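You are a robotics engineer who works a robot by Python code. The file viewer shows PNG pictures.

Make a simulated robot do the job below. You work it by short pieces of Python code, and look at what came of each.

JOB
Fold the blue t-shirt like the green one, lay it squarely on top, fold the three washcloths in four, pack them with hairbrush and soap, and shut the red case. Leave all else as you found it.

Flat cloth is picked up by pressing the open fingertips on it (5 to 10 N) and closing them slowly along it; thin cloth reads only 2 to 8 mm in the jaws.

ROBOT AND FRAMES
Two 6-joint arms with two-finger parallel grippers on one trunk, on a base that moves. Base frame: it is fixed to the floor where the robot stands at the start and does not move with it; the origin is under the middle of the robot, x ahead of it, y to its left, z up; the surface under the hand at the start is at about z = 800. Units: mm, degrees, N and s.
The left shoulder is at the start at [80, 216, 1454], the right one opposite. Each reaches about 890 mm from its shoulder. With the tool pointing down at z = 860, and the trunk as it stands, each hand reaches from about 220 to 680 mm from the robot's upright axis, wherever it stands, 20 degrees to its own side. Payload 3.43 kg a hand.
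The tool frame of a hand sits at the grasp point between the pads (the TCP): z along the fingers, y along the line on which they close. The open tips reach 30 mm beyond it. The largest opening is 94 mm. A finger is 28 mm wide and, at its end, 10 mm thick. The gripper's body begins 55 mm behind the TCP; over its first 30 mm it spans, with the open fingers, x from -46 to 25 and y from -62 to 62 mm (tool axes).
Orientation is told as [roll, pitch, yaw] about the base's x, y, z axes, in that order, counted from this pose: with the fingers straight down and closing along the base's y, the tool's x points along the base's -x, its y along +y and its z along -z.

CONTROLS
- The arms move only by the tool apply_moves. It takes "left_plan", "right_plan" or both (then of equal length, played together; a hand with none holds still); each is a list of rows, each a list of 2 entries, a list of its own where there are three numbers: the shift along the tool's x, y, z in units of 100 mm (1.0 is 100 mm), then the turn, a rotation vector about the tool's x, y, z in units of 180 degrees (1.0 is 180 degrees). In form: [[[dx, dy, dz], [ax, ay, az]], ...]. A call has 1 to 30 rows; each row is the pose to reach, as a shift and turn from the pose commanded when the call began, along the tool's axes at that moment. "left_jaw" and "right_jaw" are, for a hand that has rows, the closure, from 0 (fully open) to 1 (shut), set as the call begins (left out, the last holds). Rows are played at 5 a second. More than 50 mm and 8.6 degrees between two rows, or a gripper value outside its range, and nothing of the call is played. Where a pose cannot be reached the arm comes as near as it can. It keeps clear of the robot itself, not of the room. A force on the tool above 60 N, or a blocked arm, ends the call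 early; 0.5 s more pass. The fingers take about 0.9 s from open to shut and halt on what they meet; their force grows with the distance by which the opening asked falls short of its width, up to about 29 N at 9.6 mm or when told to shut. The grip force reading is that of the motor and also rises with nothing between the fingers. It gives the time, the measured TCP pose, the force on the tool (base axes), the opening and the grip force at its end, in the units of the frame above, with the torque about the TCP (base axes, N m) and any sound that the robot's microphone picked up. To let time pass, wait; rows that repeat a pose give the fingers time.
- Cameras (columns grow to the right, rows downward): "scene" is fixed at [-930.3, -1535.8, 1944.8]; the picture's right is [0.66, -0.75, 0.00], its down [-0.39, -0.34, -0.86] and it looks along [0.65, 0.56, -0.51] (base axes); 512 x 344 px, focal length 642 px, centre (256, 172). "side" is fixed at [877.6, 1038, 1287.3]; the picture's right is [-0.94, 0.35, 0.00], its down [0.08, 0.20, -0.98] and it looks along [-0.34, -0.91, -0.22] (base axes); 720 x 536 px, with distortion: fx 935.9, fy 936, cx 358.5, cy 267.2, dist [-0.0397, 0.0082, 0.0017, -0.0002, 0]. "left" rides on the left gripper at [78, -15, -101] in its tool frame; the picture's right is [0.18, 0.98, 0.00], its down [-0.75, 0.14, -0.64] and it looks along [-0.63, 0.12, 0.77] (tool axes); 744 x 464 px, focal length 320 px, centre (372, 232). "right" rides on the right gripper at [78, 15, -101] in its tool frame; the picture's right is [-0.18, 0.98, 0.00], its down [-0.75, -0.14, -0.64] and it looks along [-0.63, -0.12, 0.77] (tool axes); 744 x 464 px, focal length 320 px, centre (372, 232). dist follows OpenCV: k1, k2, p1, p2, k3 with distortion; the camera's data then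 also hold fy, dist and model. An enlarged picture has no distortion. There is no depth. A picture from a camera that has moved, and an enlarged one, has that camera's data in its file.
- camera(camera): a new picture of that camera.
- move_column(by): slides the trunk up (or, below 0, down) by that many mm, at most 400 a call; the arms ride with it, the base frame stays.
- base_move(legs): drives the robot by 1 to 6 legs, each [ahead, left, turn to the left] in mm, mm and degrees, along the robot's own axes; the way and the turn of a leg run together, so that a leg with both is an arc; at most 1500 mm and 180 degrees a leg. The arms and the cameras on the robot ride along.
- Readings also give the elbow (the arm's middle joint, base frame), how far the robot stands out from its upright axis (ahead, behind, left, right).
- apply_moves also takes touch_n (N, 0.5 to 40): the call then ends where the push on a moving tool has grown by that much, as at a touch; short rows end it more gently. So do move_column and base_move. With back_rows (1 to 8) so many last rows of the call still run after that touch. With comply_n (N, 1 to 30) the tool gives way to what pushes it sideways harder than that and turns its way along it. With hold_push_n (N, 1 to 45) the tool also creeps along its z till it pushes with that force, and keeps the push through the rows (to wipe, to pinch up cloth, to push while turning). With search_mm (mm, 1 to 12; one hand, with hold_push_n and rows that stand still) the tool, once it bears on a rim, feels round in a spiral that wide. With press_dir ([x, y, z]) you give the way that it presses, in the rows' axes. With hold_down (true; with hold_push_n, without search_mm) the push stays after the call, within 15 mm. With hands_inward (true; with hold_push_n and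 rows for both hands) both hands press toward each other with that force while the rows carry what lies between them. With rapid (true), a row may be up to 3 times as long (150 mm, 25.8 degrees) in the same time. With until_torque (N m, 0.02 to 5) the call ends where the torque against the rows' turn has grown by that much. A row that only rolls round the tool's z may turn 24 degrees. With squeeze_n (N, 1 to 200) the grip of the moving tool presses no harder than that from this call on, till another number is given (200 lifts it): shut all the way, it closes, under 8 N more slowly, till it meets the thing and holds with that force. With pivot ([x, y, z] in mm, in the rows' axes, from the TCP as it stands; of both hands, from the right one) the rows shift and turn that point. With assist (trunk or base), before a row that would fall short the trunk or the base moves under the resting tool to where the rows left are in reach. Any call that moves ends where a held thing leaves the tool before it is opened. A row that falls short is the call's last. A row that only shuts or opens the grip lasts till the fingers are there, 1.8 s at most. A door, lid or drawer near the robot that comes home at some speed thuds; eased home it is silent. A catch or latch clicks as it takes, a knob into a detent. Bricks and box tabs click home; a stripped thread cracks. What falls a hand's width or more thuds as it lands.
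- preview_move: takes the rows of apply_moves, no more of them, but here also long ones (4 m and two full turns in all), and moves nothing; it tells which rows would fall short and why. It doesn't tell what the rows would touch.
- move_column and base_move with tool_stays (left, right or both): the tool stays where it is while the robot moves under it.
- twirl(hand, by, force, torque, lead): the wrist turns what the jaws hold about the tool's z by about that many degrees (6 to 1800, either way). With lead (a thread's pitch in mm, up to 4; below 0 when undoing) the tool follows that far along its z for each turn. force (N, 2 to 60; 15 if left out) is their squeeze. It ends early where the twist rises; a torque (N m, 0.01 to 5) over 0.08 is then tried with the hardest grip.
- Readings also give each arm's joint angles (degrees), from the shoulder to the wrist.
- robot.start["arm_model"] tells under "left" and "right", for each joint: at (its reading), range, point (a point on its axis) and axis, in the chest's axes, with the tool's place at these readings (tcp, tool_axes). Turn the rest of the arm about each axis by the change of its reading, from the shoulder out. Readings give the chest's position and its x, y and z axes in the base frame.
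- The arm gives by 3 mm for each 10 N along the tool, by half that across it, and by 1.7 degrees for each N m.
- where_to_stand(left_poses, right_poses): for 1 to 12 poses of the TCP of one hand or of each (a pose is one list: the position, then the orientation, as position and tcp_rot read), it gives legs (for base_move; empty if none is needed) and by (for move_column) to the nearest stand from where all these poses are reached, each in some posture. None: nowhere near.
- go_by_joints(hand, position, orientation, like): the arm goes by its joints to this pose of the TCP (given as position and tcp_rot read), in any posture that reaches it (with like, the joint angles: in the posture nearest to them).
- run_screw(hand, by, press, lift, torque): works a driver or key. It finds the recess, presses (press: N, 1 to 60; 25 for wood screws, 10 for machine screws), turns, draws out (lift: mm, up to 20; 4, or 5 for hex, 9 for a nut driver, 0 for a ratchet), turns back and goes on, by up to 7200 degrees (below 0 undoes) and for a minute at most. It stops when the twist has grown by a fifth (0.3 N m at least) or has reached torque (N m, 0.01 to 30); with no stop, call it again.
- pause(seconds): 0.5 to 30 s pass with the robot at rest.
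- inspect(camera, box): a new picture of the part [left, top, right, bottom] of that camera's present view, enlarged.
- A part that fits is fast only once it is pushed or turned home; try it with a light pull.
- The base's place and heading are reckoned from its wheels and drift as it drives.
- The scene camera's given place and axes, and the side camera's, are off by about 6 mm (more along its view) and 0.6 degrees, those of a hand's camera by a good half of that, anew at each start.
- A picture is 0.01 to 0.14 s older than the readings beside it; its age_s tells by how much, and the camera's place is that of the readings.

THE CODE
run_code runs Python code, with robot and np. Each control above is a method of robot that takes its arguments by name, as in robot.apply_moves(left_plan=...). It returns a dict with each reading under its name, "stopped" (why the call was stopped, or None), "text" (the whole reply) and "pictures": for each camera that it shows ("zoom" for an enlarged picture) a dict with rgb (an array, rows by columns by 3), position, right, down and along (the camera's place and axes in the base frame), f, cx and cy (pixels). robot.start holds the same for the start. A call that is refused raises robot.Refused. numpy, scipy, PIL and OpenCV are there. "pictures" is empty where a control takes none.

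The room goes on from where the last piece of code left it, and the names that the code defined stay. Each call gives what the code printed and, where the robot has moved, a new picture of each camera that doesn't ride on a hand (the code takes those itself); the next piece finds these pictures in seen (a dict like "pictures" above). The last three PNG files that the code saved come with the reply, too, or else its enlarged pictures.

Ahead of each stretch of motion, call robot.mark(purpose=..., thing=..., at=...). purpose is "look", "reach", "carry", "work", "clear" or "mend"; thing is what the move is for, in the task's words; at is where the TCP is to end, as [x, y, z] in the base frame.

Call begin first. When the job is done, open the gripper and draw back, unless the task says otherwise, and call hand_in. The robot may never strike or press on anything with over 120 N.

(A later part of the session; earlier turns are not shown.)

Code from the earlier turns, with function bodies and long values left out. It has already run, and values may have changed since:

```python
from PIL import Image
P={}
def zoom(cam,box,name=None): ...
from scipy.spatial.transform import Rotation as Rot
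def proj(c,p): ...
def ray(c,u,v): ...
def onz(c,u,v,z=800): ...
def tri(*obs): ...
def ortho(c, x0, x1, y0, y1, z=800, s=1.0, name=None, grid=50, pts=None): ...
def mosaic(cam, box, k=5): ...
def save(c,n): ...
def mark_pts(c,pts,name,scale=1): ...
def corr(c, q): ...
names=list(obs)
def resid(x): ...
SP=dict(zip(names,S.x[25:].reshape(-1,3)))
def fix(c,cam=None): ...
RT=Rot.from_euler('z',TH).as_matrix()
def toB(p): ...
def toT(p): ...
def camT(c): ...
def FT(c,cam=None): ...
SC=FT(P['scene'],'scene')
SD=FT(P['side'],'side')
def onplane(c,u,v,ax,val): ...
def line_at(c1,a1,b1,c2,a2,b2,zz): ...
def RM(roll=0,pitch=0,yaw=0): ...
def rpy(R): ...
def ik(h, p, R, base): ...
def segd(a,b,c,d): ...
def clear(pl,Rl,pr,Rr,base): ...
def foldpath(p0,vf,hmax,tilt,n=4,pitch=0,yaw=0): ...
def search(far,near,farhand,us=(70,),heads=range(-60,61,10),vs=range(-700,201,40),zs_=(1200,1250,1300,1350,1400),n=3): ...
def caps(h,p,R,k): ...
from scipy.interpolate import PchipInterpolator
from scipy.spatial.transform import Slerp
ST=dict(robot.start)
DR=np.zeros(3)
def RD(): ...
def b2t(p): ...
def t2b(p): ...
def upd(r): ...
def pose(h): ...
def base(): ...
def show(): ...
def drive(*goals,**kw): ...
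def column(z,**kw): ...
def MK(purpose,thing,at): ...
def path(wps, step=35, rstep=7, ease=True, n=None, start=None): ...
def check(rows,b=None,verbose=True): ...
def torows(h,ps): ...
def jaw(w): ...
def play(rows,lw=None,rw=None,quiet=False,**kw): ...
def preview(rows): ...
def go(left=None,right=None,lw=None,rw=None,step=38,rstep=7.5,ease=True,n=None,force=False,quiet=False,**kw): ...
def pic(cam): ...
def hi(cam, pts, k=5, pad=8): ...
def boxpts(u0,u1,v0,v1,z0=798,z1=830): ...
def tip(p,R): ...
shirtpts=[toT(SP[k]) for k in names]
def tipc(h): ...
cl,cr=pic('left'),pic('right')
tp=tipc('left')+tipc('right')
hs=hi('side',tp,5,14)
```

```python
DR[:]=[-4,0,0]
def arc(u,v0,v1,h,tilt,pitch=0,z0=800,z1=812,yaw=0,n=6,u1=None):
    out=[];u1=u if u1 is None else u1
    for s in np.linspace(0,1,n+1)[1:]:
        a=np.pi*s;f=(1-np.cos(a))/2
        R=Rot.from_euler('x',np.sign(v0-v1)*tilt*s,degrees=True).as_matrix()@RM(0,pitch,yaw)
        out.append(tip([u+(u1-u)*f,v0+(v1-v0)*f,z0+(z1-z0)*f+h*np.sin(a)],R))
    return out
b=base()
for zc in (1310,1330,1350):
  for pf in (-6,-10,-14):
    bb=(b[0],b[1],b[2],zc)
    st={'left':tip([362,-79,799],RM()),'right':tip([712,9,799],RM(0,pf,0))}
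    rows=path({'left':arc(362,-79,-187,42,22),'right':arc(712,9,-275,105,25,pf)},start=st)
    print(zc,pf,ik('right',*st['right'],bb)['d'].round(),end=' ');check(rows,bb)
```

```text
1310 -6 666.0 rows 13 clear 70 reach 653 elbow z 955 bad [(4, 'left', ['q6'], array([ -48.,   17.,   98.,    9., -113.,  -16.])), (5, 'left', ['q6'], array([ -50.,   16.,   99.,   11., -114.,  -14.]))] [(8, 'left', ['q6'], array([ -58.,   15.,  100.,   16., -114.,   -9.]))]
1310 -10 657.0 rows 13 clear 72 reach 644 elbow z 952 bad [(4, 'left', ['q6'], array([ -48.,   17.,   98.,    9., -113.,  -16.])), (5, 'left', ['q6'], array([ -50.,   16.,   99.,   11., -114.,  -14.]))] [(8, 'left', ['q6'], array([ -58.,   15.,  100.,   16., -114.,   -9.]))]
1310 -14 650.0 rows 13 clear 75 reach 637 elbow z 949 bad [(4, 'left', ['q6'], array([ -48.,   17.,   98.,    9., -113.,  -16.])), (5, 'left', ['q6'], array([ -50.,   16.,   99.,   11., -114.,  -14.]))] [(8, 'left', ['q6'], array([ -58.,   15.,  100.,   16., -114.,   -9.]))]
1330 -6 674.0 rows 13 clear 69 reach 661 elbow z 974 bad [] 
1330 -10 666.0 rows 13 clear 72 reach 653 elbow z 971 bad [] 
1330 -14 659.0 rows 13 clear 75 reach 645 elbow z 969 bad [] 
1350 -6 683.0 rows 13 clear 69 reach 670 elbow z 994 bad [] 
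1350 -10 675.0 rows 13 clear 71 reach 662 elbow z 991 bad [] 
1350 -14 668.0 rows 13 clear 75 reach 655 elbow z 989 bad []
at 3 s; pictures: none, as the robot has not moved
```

```python
MK('reach','blue t-shirt',[712,9,850])
go(left=[tip([362,-79,946],RM())],right=[tip([712,9,946],RM(0,-8,0))],lw=40,rw=40)
column(1330)
cl,cr=pic('left'),pic('right')
Image.fromarray(np.vstack([cl['rgb'],cr['rgb']])).save('a.png')
ortho(cl,300,440,-160,0,801,4,'b.png',20,tipc('left'))
ortho(cr,640,780,-70,90,801,4,'c.png',20,tipc('right'))
```

```text
rows 11 clear 103 reach 660 elbow z 1090 bad [(0, 'left', ['q6'], array([ -36.,   20.,   95.,    0., -115.,   33.])), (1, 'left', ['q6'], array([ -36.,   20.,   94.,    0., -114.,   27.]))] [(2, 'left', ['q6'], array([ -37.,   19.,   94.,    0., -113.,   22.]))]
Traceback (most recent call last):
  File "code18", line 3, in <module>
    go(left=[tip([362,-79,946],RM())],right=[tip([712,9,946],RM(0,-8,0))],lw=40,rw=40)
    ~~^^^^^^^^^^^^^^^^^^^^^^^^^^^^^^^^^^^^^^^^^^^^^^^^^^^^^^^^^^^^^^^^^^^^^^^^^^^^^^^^
  File "code15", line 84, in go
    if (bad or mc<0) and not force: raise RuntimeError('path not ok %s %s'%(mc,bad[:3]))
                                    ^^^^^^^^^^^^^^^^^^^^^^^^^^^^^^^^^^^^^^^^^^^^^^^^^^^^
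RuntimeError: path not ok 103.484973439834 [(0, 'left', ['q6'], array([ -36.,   20.,   95.,    0., -115.,   33.])), (1, 'left', ['q6'], array([ -36.,   20.,   94.,    0., -114.,   27.])), (2, 'left', ['q6'], array([ -37.,   19.,   94.,    0., -113.,   22.]))]
at 3 s; pictures: none, as the robot has not moved
```

```python
go(left=[tip([362,-79,946],RM())],right=[tip([712,9,946],RM(0,-8,0))],lw=40,rw=40,force=True)
column(1330)
cl,cr=pic('left'),pic('right')
Image.fromarray(np.vstack([cl['rgb'],cr['rgb']])).save('a.png')
ortho(cl,300,440,-160,0,801,4,'b.png',20,tipc('left'))
ortho(cr,640,780,-70,90,801,4,'c.png',20,tipc('right'))
```

```text
rows 11 clear 103 reach 660 elbow z 1090 bad [(0, 'left', ['q6'], array([ -36.,   20.,   95.,    0., -115.,   33.])), (1, 'left', ['q6'], array([ -36.,   20.,   94.,    0., -114.,   27.]))] [(2, 'left', ['q6'], array([ -37.,   19.,   94.,    0., -113.,   22.]))]
t 6.1 stopped None base [  75.1 -418.3   60.  1454.3]
  left [361.6 -77.3 975.4] [-0.2 -0.  -0.3] F [-0.   1.5 -0.8] w 40.5 g 0.2
  right [707.   10.1 975.6] [-0.2 -8.1 -0.1] F [-2.7 -0.1 -1.5] w 40.0 g 0.2
t 8.1 stopped None base [  75.1 -418.3   60.  1330. ]
  left [361.3 -77.3 851.8] [-0.2  0.  -0.2] F [ 0.2  0.3 -0.2] w 40.5 g 0.1
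  right [707.5  10.2 851.3] [-0.2 -8.1 -0.1] F [ 0.1  1.4 -0.7] w 40.0 g 0.0
at 8 s; pictures: scene, side, a.png, b.png, c.png
```

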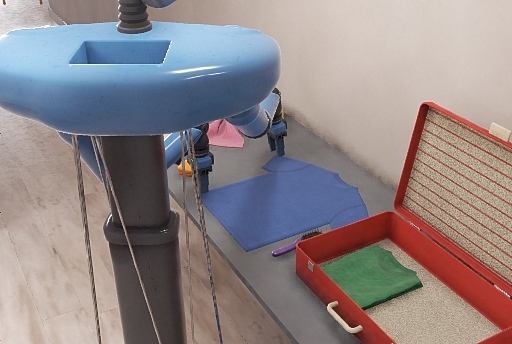

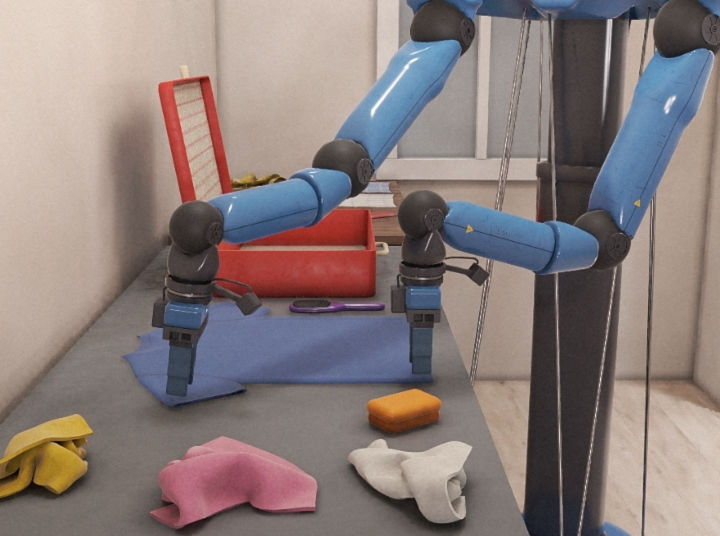

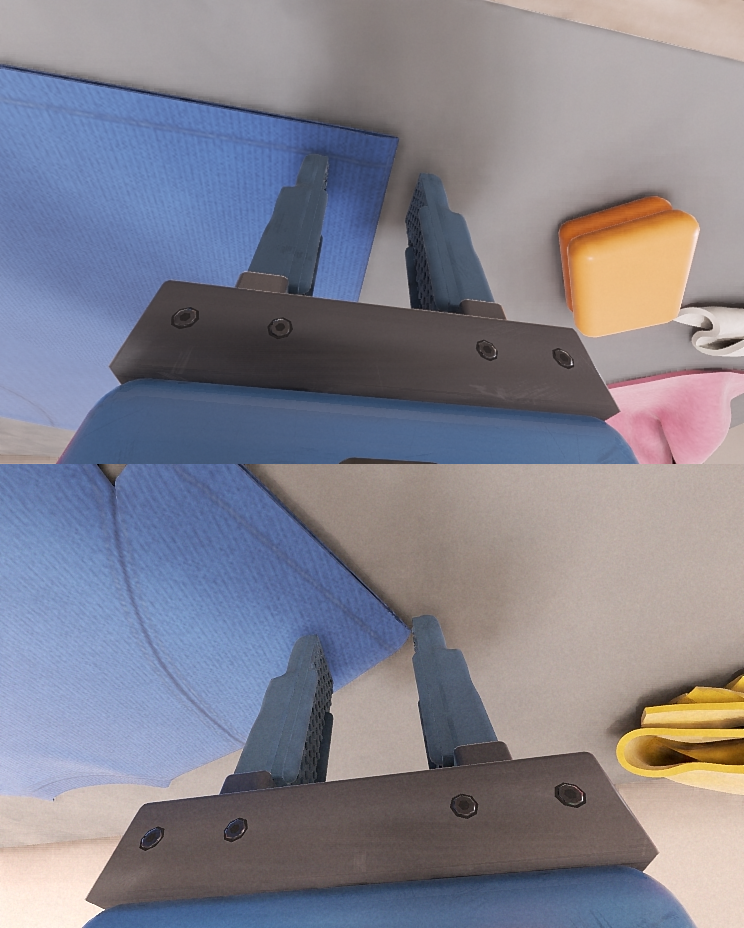

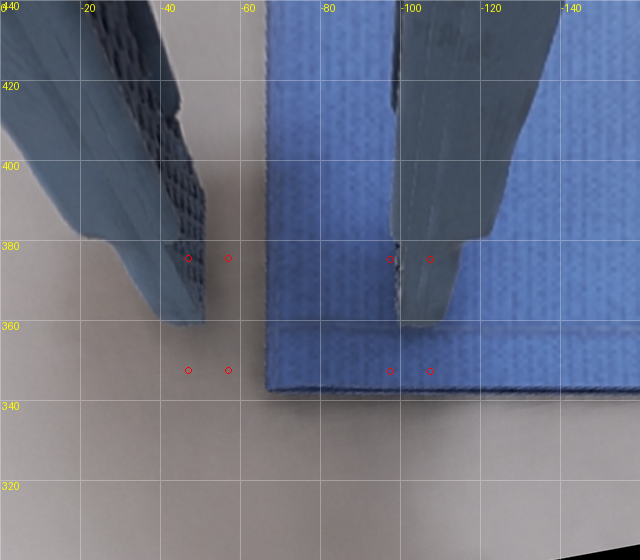

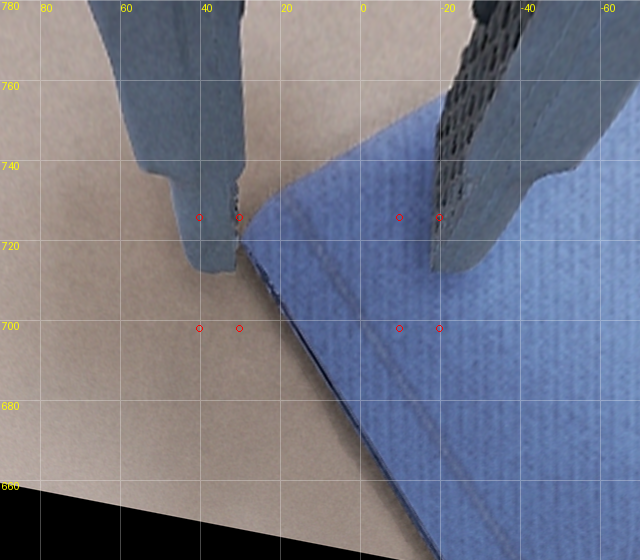

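```python
def still(hs,n): return {h:[pose(h)]*n for h in hs}
def press(hs,N=7,n=4): return play(still(hs,n),hold_push_n=N)
def pinch(hs,N=7,n=6,sq=200):
    return play(still(hs,n),lw=0 if 'left' in hs else None,rw=0 if 'right' in hs else None,hold_push_n=N,squeeze_n=sq)
def hands(name='a.png',hs=('left','right')):
    cs=[pic(h) for h in hs];Image.fromarray(np.vstack([c['rgb'] for c in cs])).save(name);return cs
go(left=[tip([362,-79,803],RM())],right=[tip([717,6,805],RM(0,-8,0))],step=10)
press(['left','right'])
print(ST['text'])
```

```text
rows 3 clear 107 reach 668 elbow z 996 bad [] 
t 9.2 stopped None base [  75.1 -418.3   60.  1330.1]
  left [361.8 -78.7 833. ] [-0.2  0.   0.2] F [1.1 0.3 1. ] w 40.5 g 0.1
  right [712.2   6.8 834.7] [-0.2 -8.1 -0.1] F [0.4 0.4 0.5] w 40.0 g 0.0
t 10.1 stopped None base [  75.  -418.4   60.  1330.2]
  left [361.6 -78.8 832.1] [-0.4 -0.1  0.2] F [0.7 1.2 6.5] w 40.4 g 0.1
  right [712.7   6.8 832.7] [-0.2 -8.1 -0.1] F [-1.5 -0.9  7.1] w 40.0 g 0.6
t: 10.1
left_position: [317.3, -198.0, 832.1]
left_tcp_rot: [-0.4, -0.1, -19.6]
left_wrist_force: [1.1, 0.9, 6.5]
left_mean force: [0.7, 0.55, 5.58]
left_wrist_torque: [0.05, 0.27, -0.1]
left_grip_width: 40.4
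left_grip_force: 0.1
left_joint angles: [-39.2, 18.3, 0.0, 85.4, 0.4, -103.8, -20.4]
left_elbow: [1.0, -202.0, 998.0]
right_position: [676.6, -236.4, 832.7]
right_tcp_rot: [-0.2, -8.1, -19.9]
right_wrist_force: [-1.7, -0.3, 7.1]
right_mean force: [-0.66, 0.51, 3.47]
right_wrist_torque: [-0.14, 0.19, 0.19]
right_grip_width: 40.0
right_grip_force: 0.6
right_joint angles: [9.4, 48.5, 0.0, 33.1, -6.6, -76.7, 51.8]
right_elbow: [385.0, -383.0, 1118.0]
left joints allow a turn about the tool's z of: [150.0, -190.0]
right joints allow a turn about the tool's z of: [120.0, -220.0]
trunk travel left (down, up): [-662.0, 178.0]
robot x, y, heading: [-67.4, -420.4, 40.2]
stands out: [740.0, 380.0, 380.0, 380.0]
chest position: [-71.1, -420.8, 1330.2]
chest axes: [[0.7648, 0.6442, 0.0011], [-0.6442, 0.7648, -0.0006], [-0.0012, -0.0003, 1.0]]
at 10 s; pictures: scene, side
```

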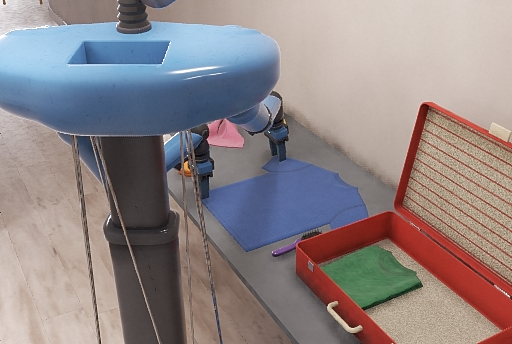

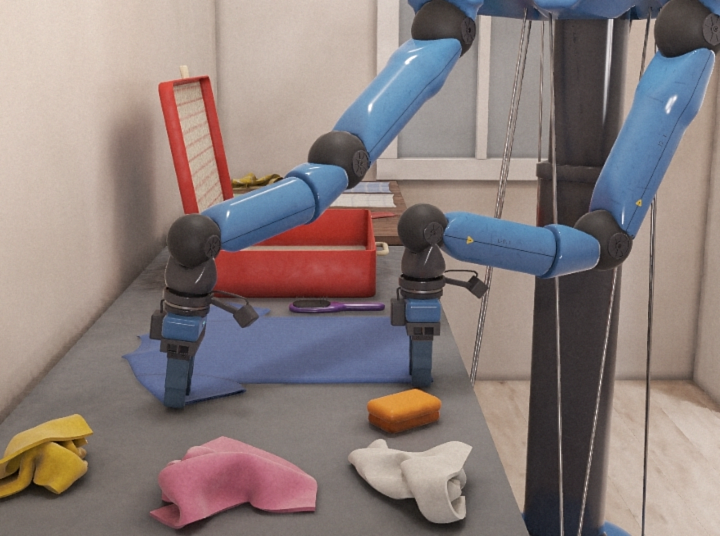

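```python
MK('work','blue t-shirt',pose('right')[0])
pinch(['left','right'],sq=25)
hands()
def hz(h,name,box=None):
    box=box or ([272,110,472,235] if h=='left' else [272,110,472,235])
    z=robot.inspect(camera=h,box=box)['pictures']['zoom']
    if name: save(z,name)
    return z['rgb']
save(np.vstack([hz('left',None),hz('right',None)]),'b.png')
save(hi('side',boxpts(330,850,-150,60),3),'c.png')
```

```text
t 13.1 stopped None base [  75.1 -418.3   60.  1330.1]
  left [362.  -79.9 832.3] [-0.1 -0.4  0.1] F [ 2.5 -0.7  6.6] w 4.0 g 30.0
  right [713.8   6.4 832.9] [ 0.2 -8.2  0.2] F [-0.4  0.1  8.3] w 3.4 g 28.8
at 13 s; pictures: scene, side, a.png, b.png, c.png
```

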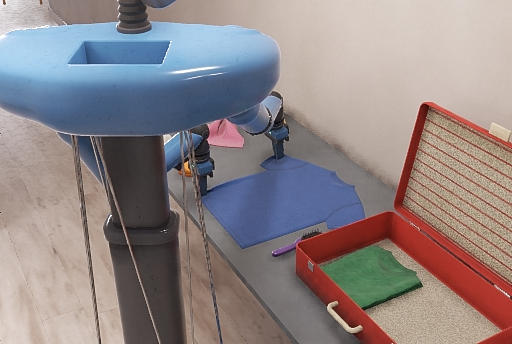

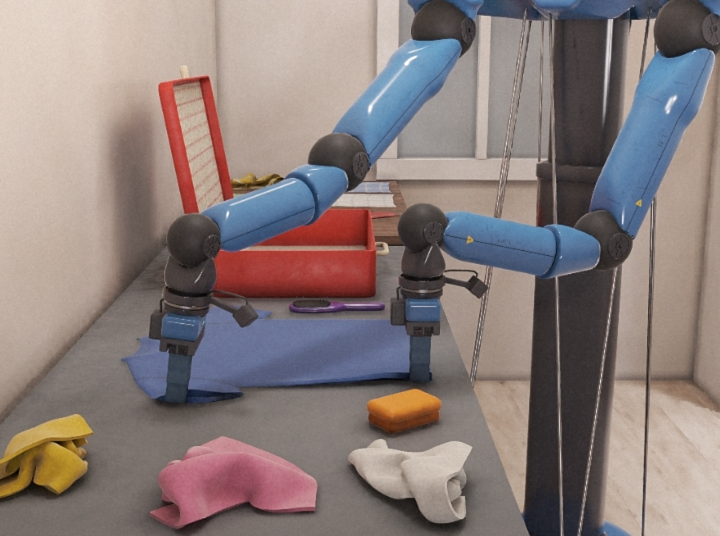

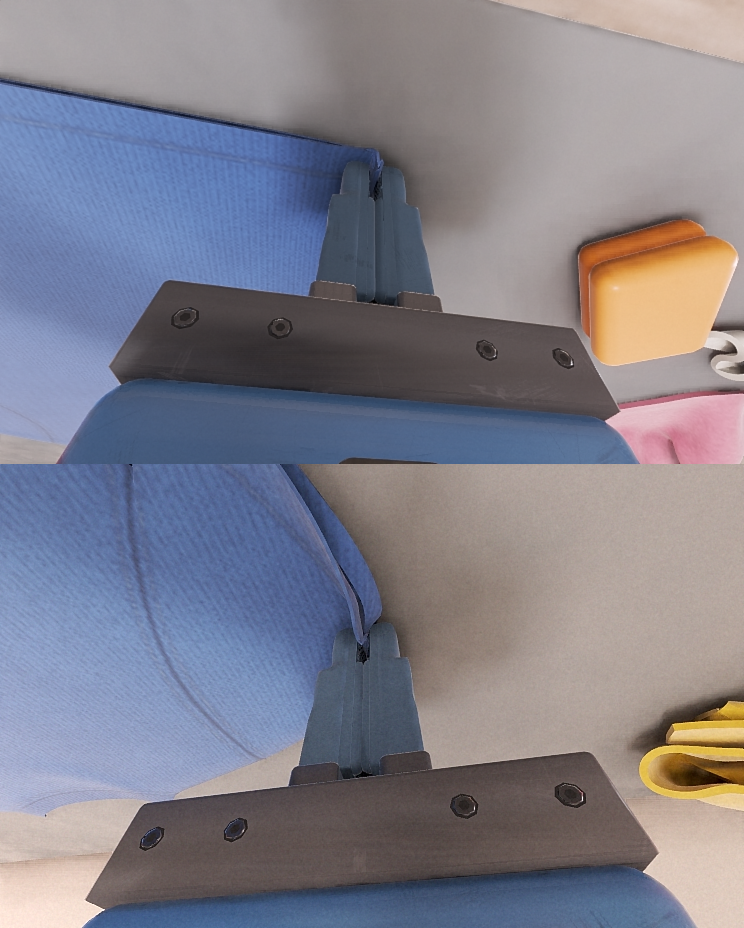

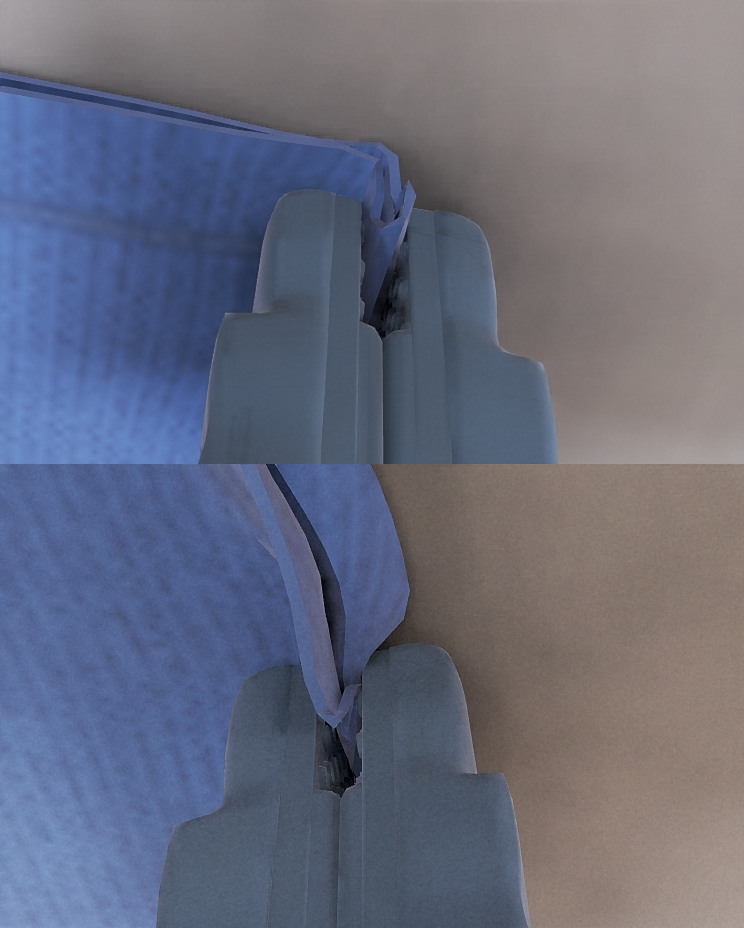

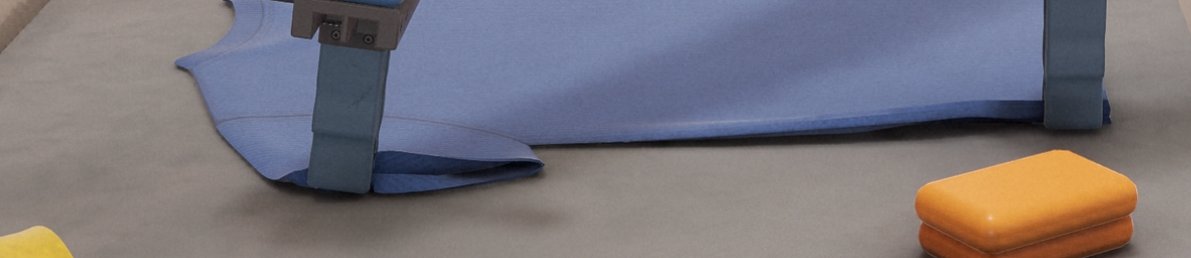

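```python
def top(name,u0=300,u1=900,v0=-600,v1=100,z=802,s=1.6,cam='scene',k=5,grid=50,pts=None):
    c=hi(cam,boxpts(u0,u1,v0,v1,z,z),k,2);ortho(c,u0,u1,v0,v1,z,s,name,grid,pts);return c
c=top('a.png',pts=shirtpts)
```

```text
at 13 s; pictures: a.png
```

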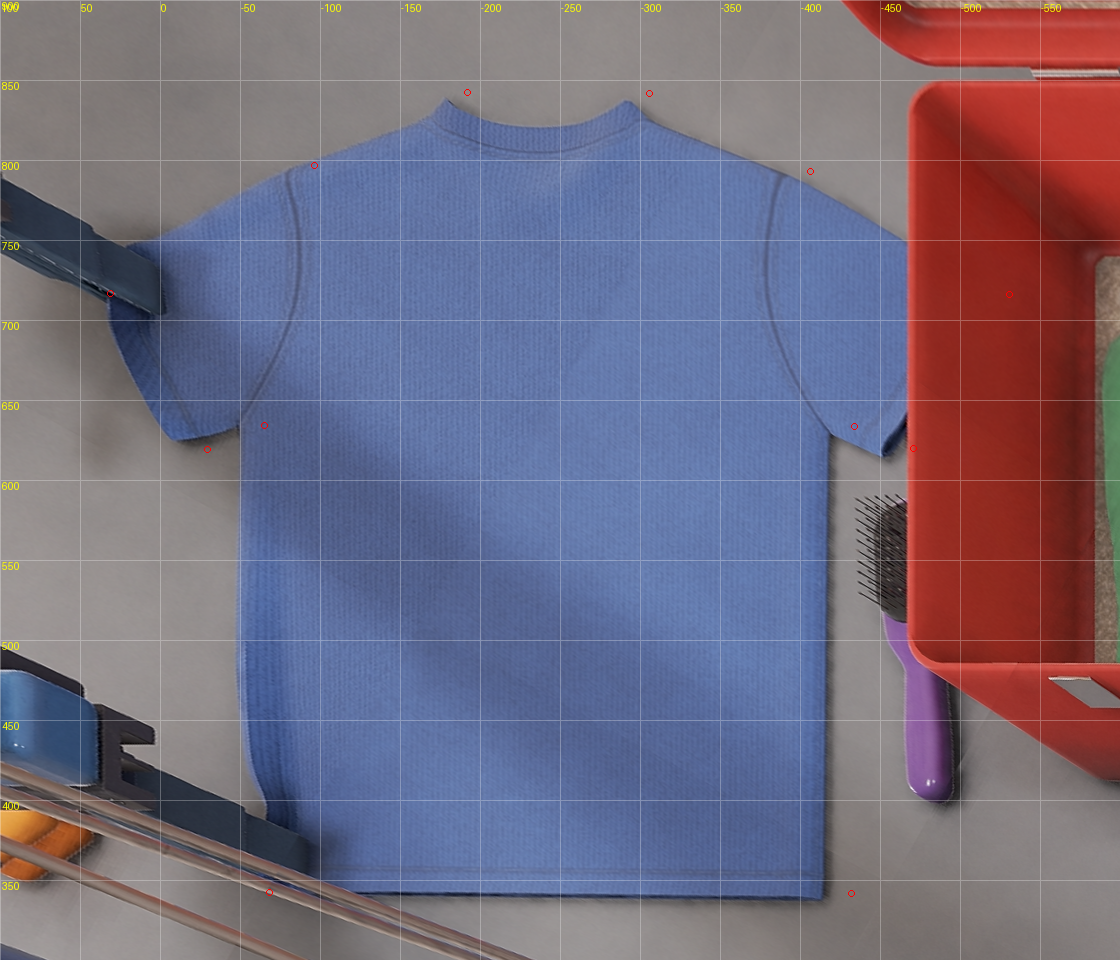

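```python
MK('work','blue t-shirt',[715,-290,840])
go(left=arc(362,-80,-186,42,22,z0=803,z1=813),right=arc(717,6,-277,105,25,-8,z0=804,z1=815,u1=714),step=30)
c=top('a.png')
hands('b.png')
save(hi('side',boxpts(330,850,-330,-80),3),'c.png')
```

```text
rows 15 clear 71 reach 658 elbow z 973 bad [] 
t 15.8 stopped None base [  75.1 -418.3   60.  1330.1]
  left [ 361.8 -166.   871.9] [14.6  0.1  0.2] F [ 1.5  1.9 -1.1] w 3.8 g 29.2
  right [ 709.3 -236.6  917.6] [18.2 -7.4 -2.7] F [ 0.1  0.5 -0.9] w 3.3 g 28.3
  ! left hand out of reach, approached as far as the arm can: row 11 (row 11: the arm would meet the robot's body; short by 10.0 mm and 1.0 degrees)
at 16 s; pictures: scene, side, a.png, b.png, c.png
```

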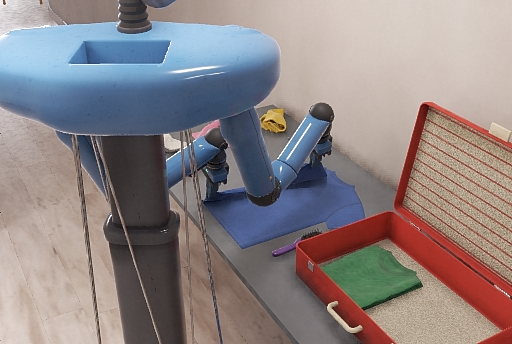

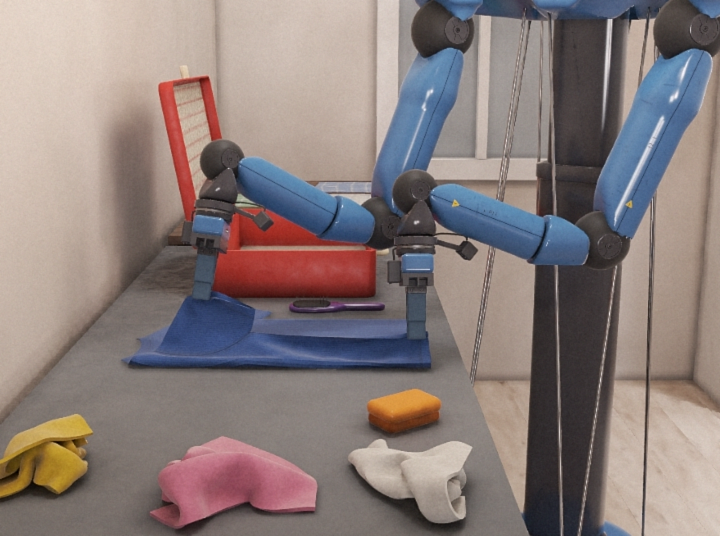

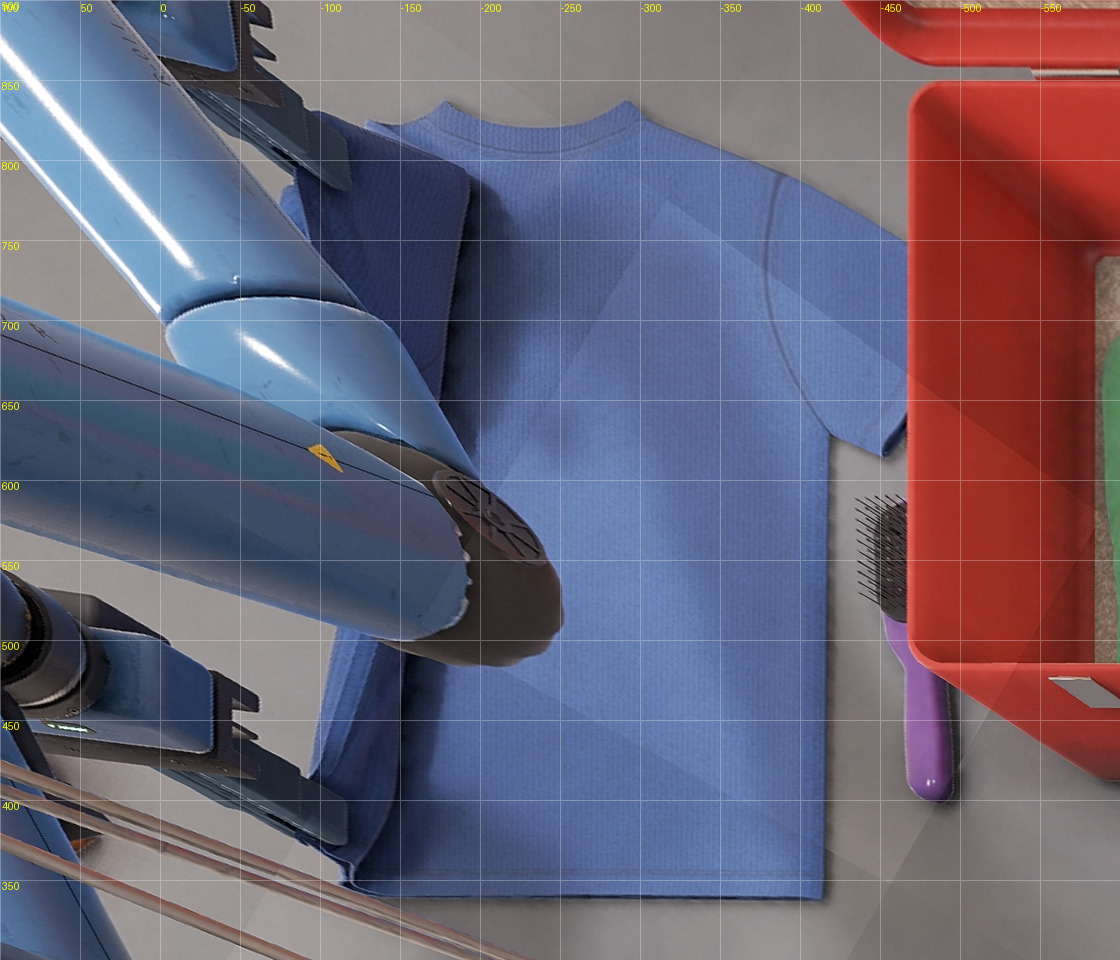

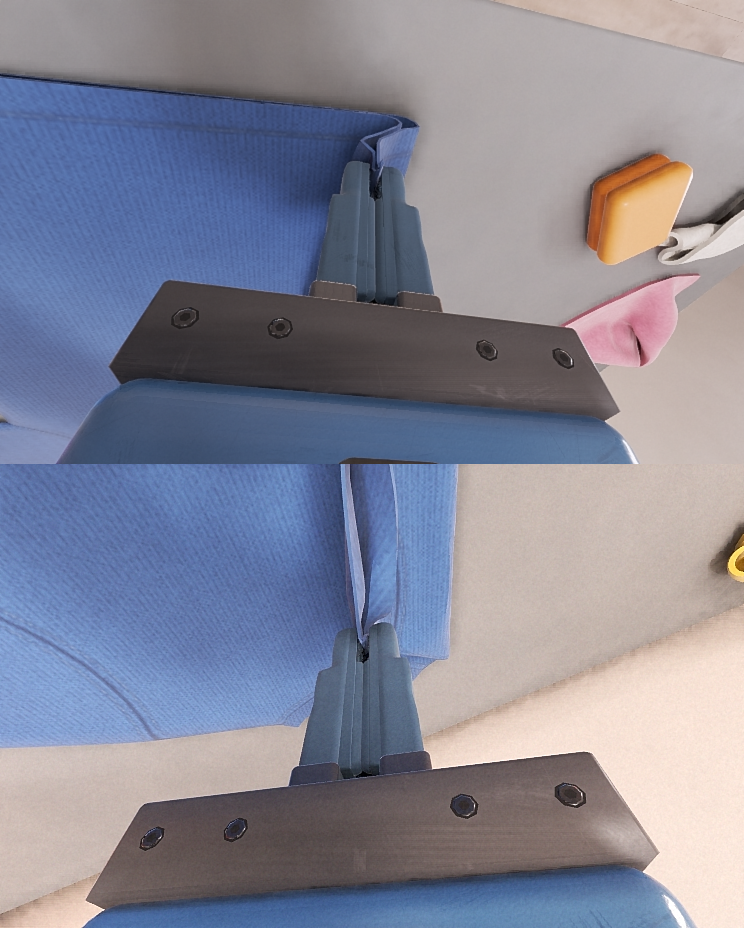

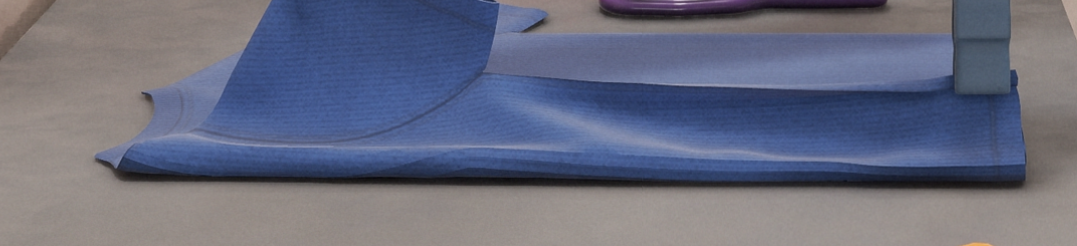

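```python
print(ST['text'])
for tl,pt in ((22,0),(14,0),(8,0),(0,0),(14,10),(14,-10),(22,15),(22,-15)):
    Rl=Rot.from_euler('x',tl,degrees=True).as_matrix()@RM(0,pt,0)
    Rr=Rot.from_euler('x',25,degrees=True).as_matrix()@RM(0,-8,0)
    rows=path({'left':[tip([362,-186,813],Rl)],'right':[tip([714,-277,815],Rr)]},step=25)
    print(tl,pt,ik('left',*rows['left'][-1],base())['q']);preview(rows)
```

```text
t: 15.8
left_position: [287.9, -280.1, 871.9]
left_tcp_rot: [14.6, 0.1, -19.6]
left_wrist_force: [2.1, 1.3, -1.1]
left_wrist_torque: [-0.2, 0.39, -0.13]
left_grip_width: 3.8
left_grip_force: 29.2
left_joint angles: [-56.7, 14.6, 0.0, 96.8, -15.5, -110.1, -8.5]
left_elbow: [-25.0, -240.0, 989.0]
left hand out of reach, approached as far as the arm can: row 11 (row 11: the arm would meet the robot's body; short by 10.0 mm and 1.0 degrees)
right_position: [591.0, -464.2, 917.6]
right_tcp_rot: [18.2, -7.4, -22.5]
right_wrist_force: [0.3, 0.4, -0.9]
right_wrist_torque: [0.13, 0.08, 0.17]
right_grip_width: 3.3
right_grip_force: 28.3
right_joint angles: [37.3, 13.2, 0.0, 106.4, 13.7, -104.7, 29.3]
right_elbow: [249.0, -528.0, 986.0]
left joints allow a turn about the tool's z of: [160.0, -180.0]
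right joints allow a turn about the tool's z of: [140.0, -200.0]
trunk travel left (down, up): [-662.0, 178.0]
robot x, y, heading: [-67.3, -420.4, 40.2]
stands out: [510.0, 380.0, 380.0, 520.0]
chest position: [-69.6, -420.7, 1330.1]
chest axes: [[0.7648, 0.6443, 0.0001], [-0.6443, 0.7648, 0.0001], [0.0, -0.0002, 1.0]]
22 0 [ -64.   13.   92.   23. -105.   -2.]
left hand would fall short: row 1, 2, 3, 4, 5 (row 1: the arm would meet the robot's body; short by 5.0 mm and 1.0 degrees; no clear posture reaches the last pose from here; it does with the base -100.0 mm ahead and 0.0 to the left; it does with the tool turned by [-28.0, 10.0, 0.0] degrees about the base axes; with assist the robot looks for a place from which the rows are in reach)
14 0 [ -60.   13.   93.   15. -106.   -4.]
left hand would fall short: row 1, 2, 3, 4, 5 (row 1: the arm would meet the robot's body; short by 3.0 mm and 0.0 degrees; no clear posture reaches the last pose from here; it does with the base -100.0 mm ahead and 0.0 to the left; it does with the tool turned by [-14.0, 5.0, 0.0] degrees about the base axes; with assist the robot looks for a place from which the rows are in reach)
8 0 [ -57.   13.   94.    8. -107.   -5.]
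every row is in reach
0 0 [ -53.   14.   94.   -0. -108.   -7.]
every row is in reach
14 10 [ -60.   20.   83.   15. -113.   -3.]
left hand would fall short: row 1, 2, 3, 4, 5 (row 1: the arm would meet the robot's body; short by 3.0 mm and 1.0 degrees; no clear posture reaches the last pose from here; it does with the base -100.0 mm ahead and 0.0 to the left; it does with the tool turned by [-14.0, 4.0, 3.0] degrees about the base axes; with assist the robot looks for a place from which the rows are in reach)
14 -10 [-60.   7. 101.  14. -97.  -4.]
left hand would fall short: row 2, 3, 4, 5 (row 2: the arm would meet the robot's body; short by 13.0 mm and 3.0 degrees; no clear posture reaches the last pose from here; it does with the base -71.0 mm ahead and 71.0 to the left; it does with the tool turned by [-14.0, 6.0, -2.0] degrees about the base axes; with assist the robot looks for a place from which the rows are in reach)
22 15 [ -63.   23.   76.   22. -114.   -0.]
left hand would fall short: row 1, 2, 3, 4, 5 (row 1: the arm would meet the robot's body; short by 5.0 mm and 2.0 degrees; no clear posture reaches the last pose from here; it does with the base -100.0 mm ahead and 0.0 to the left; it does with the tool turned by [-28.0, 7.0, 7.0] degrees about the base axes; with assist the robot looks for a place from which the rows are in reach)
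22 -15 [-65.   3. 103.  22. -92.  -2.]
left hand would fall short: row 1, 2, 3, 4, 5 (row 1: the arm would meet the robot's body; short by 5.0 mm and 2.0 degrees; no clear posture reaches the last pose from here; it does with the base -100.0 mm ahead and 0.0 to the left; it does with the tool turned by [-13.0, 6.0, -4.0] degrees about the base axes; with assist the robot looks for a place from which the rows are in reach)
at 16 s; pictures: scene, side
```

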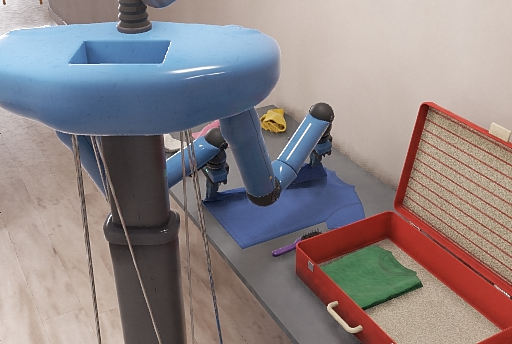

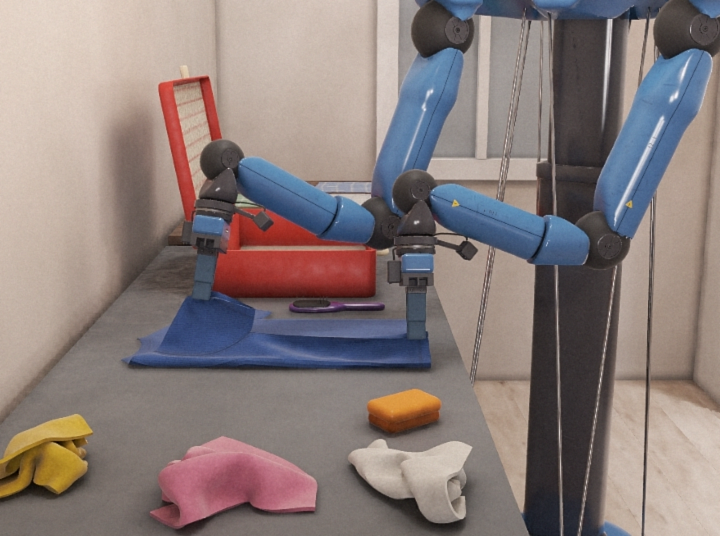

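```python
def RX(a,R): return Rot.from_euler('x',a,degrees=True).as_matrix()@R
def RY(a,R): return Rot.from_euler('y',a,degrees=True).as_matrix()@R
def RZ(a,R): return Rot.from_euler('z',a,degrees=True).as_matrix()@R
go(left=[tip([362,-177,830],RX(10,RM())),tip([362,-186,813],RX(8,RM()))],right=[tip([714,-262,855],RX(22,RM(0,-8,0))),tip([714,-277,815],RX(27,RM(0,-8,0)))],step=22)
c=top('a.png')
hands('b.png')
save(hi('side',boxpts(330,850,-330,-80),3),'c.png')
```

```text
rows 6 clear 110 reach 519 elbow z 973 bad [] 
t 17.6 stopped None base [  75.1 -418.3   60.  1330.1]
  left [ 362.  -190.1  842.6] [ 8.   0.1 -0.2] F [ 0.9  1.5 -0.6] w 3.9 g 29.4
  right [ 710.2 -289.8  841.9] [27.  -7.3 -3.6] F [-1.6  1.2  1. ] w 3.3 g 28.0
at 18 s; pictures: scene, side, a.png, b.png, c.png
```

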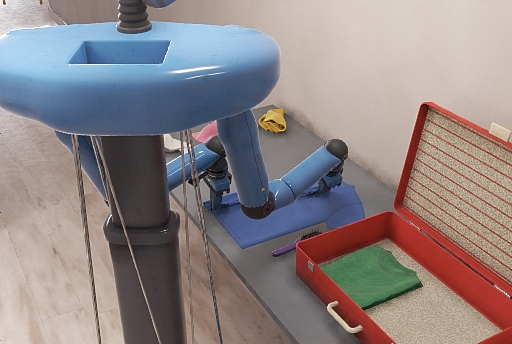

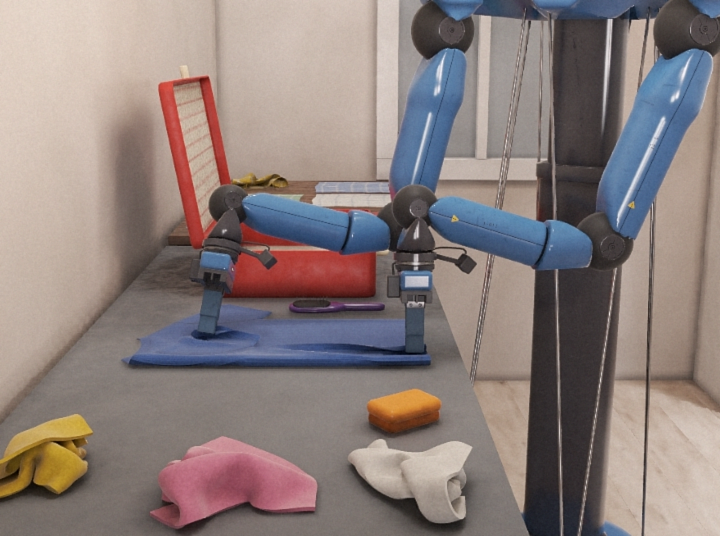

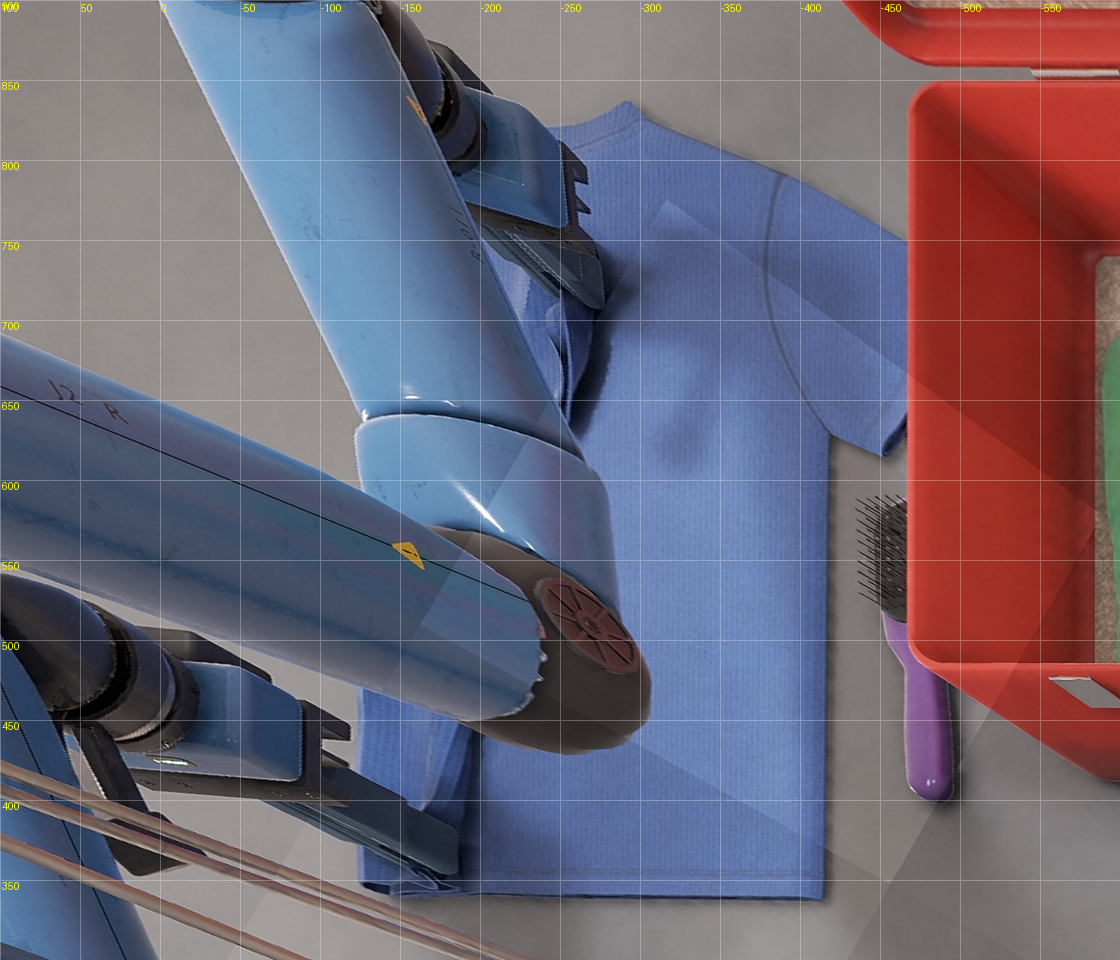

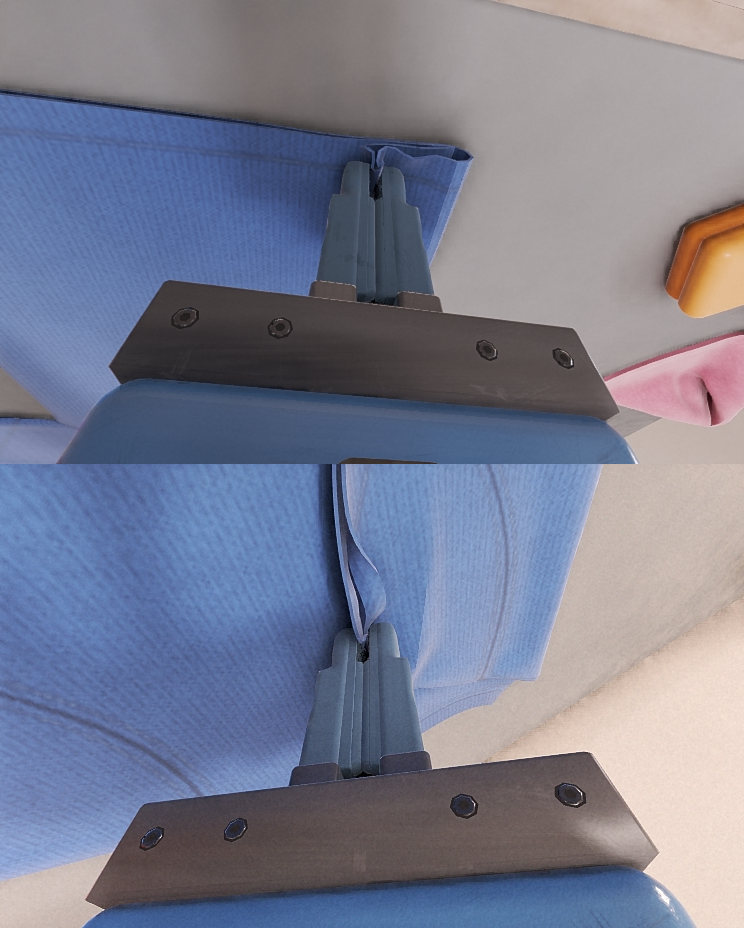

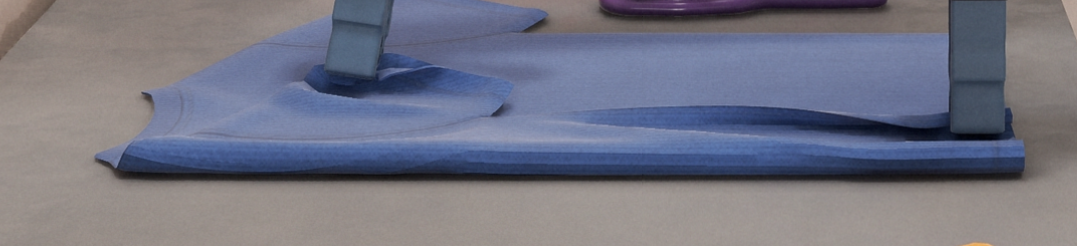

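```python
cl,cr=hands('b.png')
print([onz(cl,*q,806).round() for q in((473,157),(440,238))],[onz(cr,*q,806).round() for q in((538,214),(570,100),(599,3))])
print('collar',onz(cr,505,228,802).round())
ortho(cl,300,520,-300,-80,805,3,'a.png',20);ortho(cr,600,860,-340,-80,805,3,'b.png',20)
```

```text
[array([ 343., -137.,  806.]), array([ 396., -136.,  806.])] [array([ 832., -136.,  806.]), array([ 732., -137.,  806.]), array([ 682., -136.,  806.])]
collar [ 831. -167.  802.]
at 18 s; pictures: a.png, b.png
```

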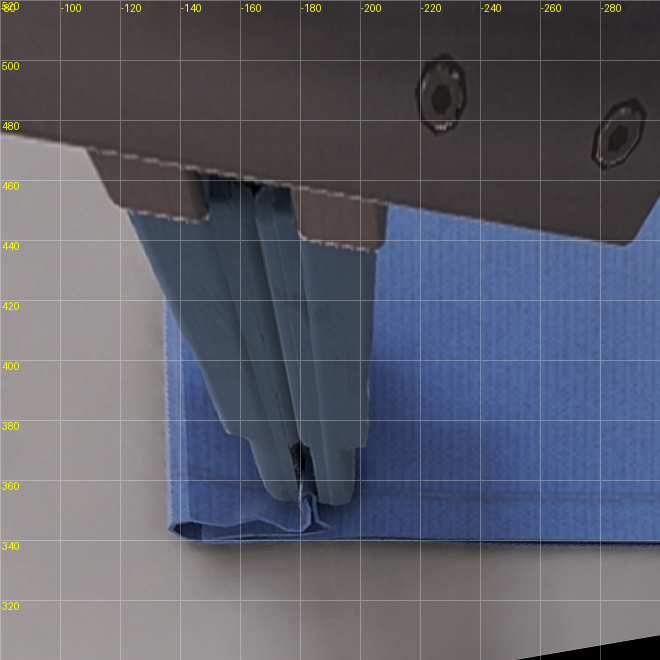

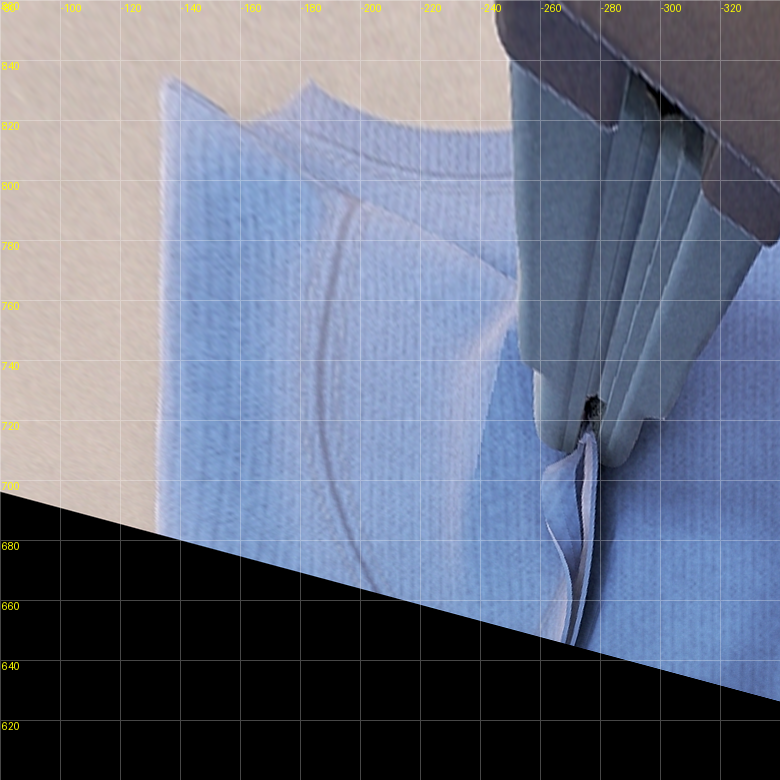

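```python
MK('clear','blue t-shirt',[700,-310,900])
go(left=[tip([362,-187,814],RX(8,RM())),tip([362,-196,828],RX(4,RM())),tip([362,-198,862],RX(0,RM()))],
   right=[tip([714,-279,816],RX(27,RM(0,-8,0))),tip([714,-298,832],RX(27,RM(0,-8,0))),tip([705,-312,872],RX(18,RM(0,-8,0)))],lw=36,rw=36,step=12)
c=top('a.png')
hands('b.png')
save(hi('side',boxpts(330,850,-330,-80),3),'c.png')
```

```text
rows 7 clear 125 reach 518 elbow z 973 bad [(4, 'left', ['q6'], array([ -55.,   15.,   98.,    2., -113.,   -6.])), (5, 'left', ['q6'], array([ -55.,   15.,  100.,    1., -115.,   -6.]))] [(6, 'left', ['q6'], array([ -54.,   16.,  100.,    0., -116.,   -6.]))]
Traceback (most recent call last):
  File "code27", line 3, in <module>
    go(left=[tip([362,-187,814],RX(8,RM())),tip([362,-196,828],RX(4,RM())),tip([362,-198,862],RX(0,RM()))],
    ~~^^^^^^^^^^^^^^^^^^^^^^^^^^^^^^^^^^^^^^^^^^^^^^^^^^^^^^^^^^^^^^^^^^^^^^^^^^^^^^^^^^^^^^^^^^^^^^^^^^^^^
  File "code15", line 84, in go
    if (bad or mc<0) and not force: raise RuntimeError('path not ok %s %s'%(mc,bad[:3]))
                                    ^^^^^^^^^^^^^^^^^^^^^^^^^^^^^^^^^^^^^^^^^^^^^^^^^^^^
RuntimeError: path not ok 124.81177205544404 [(4, 'left', ['q6'], array([ -55.,   15.,   98.,    2., -113.,   -6.])), (5, 'left', ['q6'], array([ -55.,   15.,  100.,    1., -115.,   -6.])), (6, 'left', ['q6'], array([ -54.,   16.,  100.,    0., -116.,   -6.]))]
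at 18 s; pictures: none, as the robot has not moved
```

```python
go(left=[tip([362,-187,814],RX(8,RM())),tip([362,-195,828],RX(3,RM(0,-2,0))),tip([364,-197,862],RX(-2,RM(0,-8,0)))],
   right=[tip([714,-279,816],RX(27,RM(0,-8,0))),tip([714,-298,832],RX(27,RM(0,-8,0))),tip([705,-312,872],RX(18,RM(0,-8,0)))],lw=36,rw=36,step=12)
c=top('a.png')
hands('b.png')
save(hi('side',boxpts(330,850,-330,-80),3),'c.png')
```

```text
rows 7 clear 129 reach 517 elbow z 973 bad [] 
t 19.5 stopped None base [  75.1 -418.3   60.  1330. ]
  left [ 360.2 -195.9  891.1] [-1.8 -7.5  0.2] F [-0.  -1.2 -1.3] w 35.9 g 0.0
  right [ 701.6 -321.6  899.5] [18.5 -7.2 -2.6] F [-0.1  0.2 -1.2] w 36.3 g 0.1
at 19 s; pictures: scene, side, a.png, b.png, c.png
```

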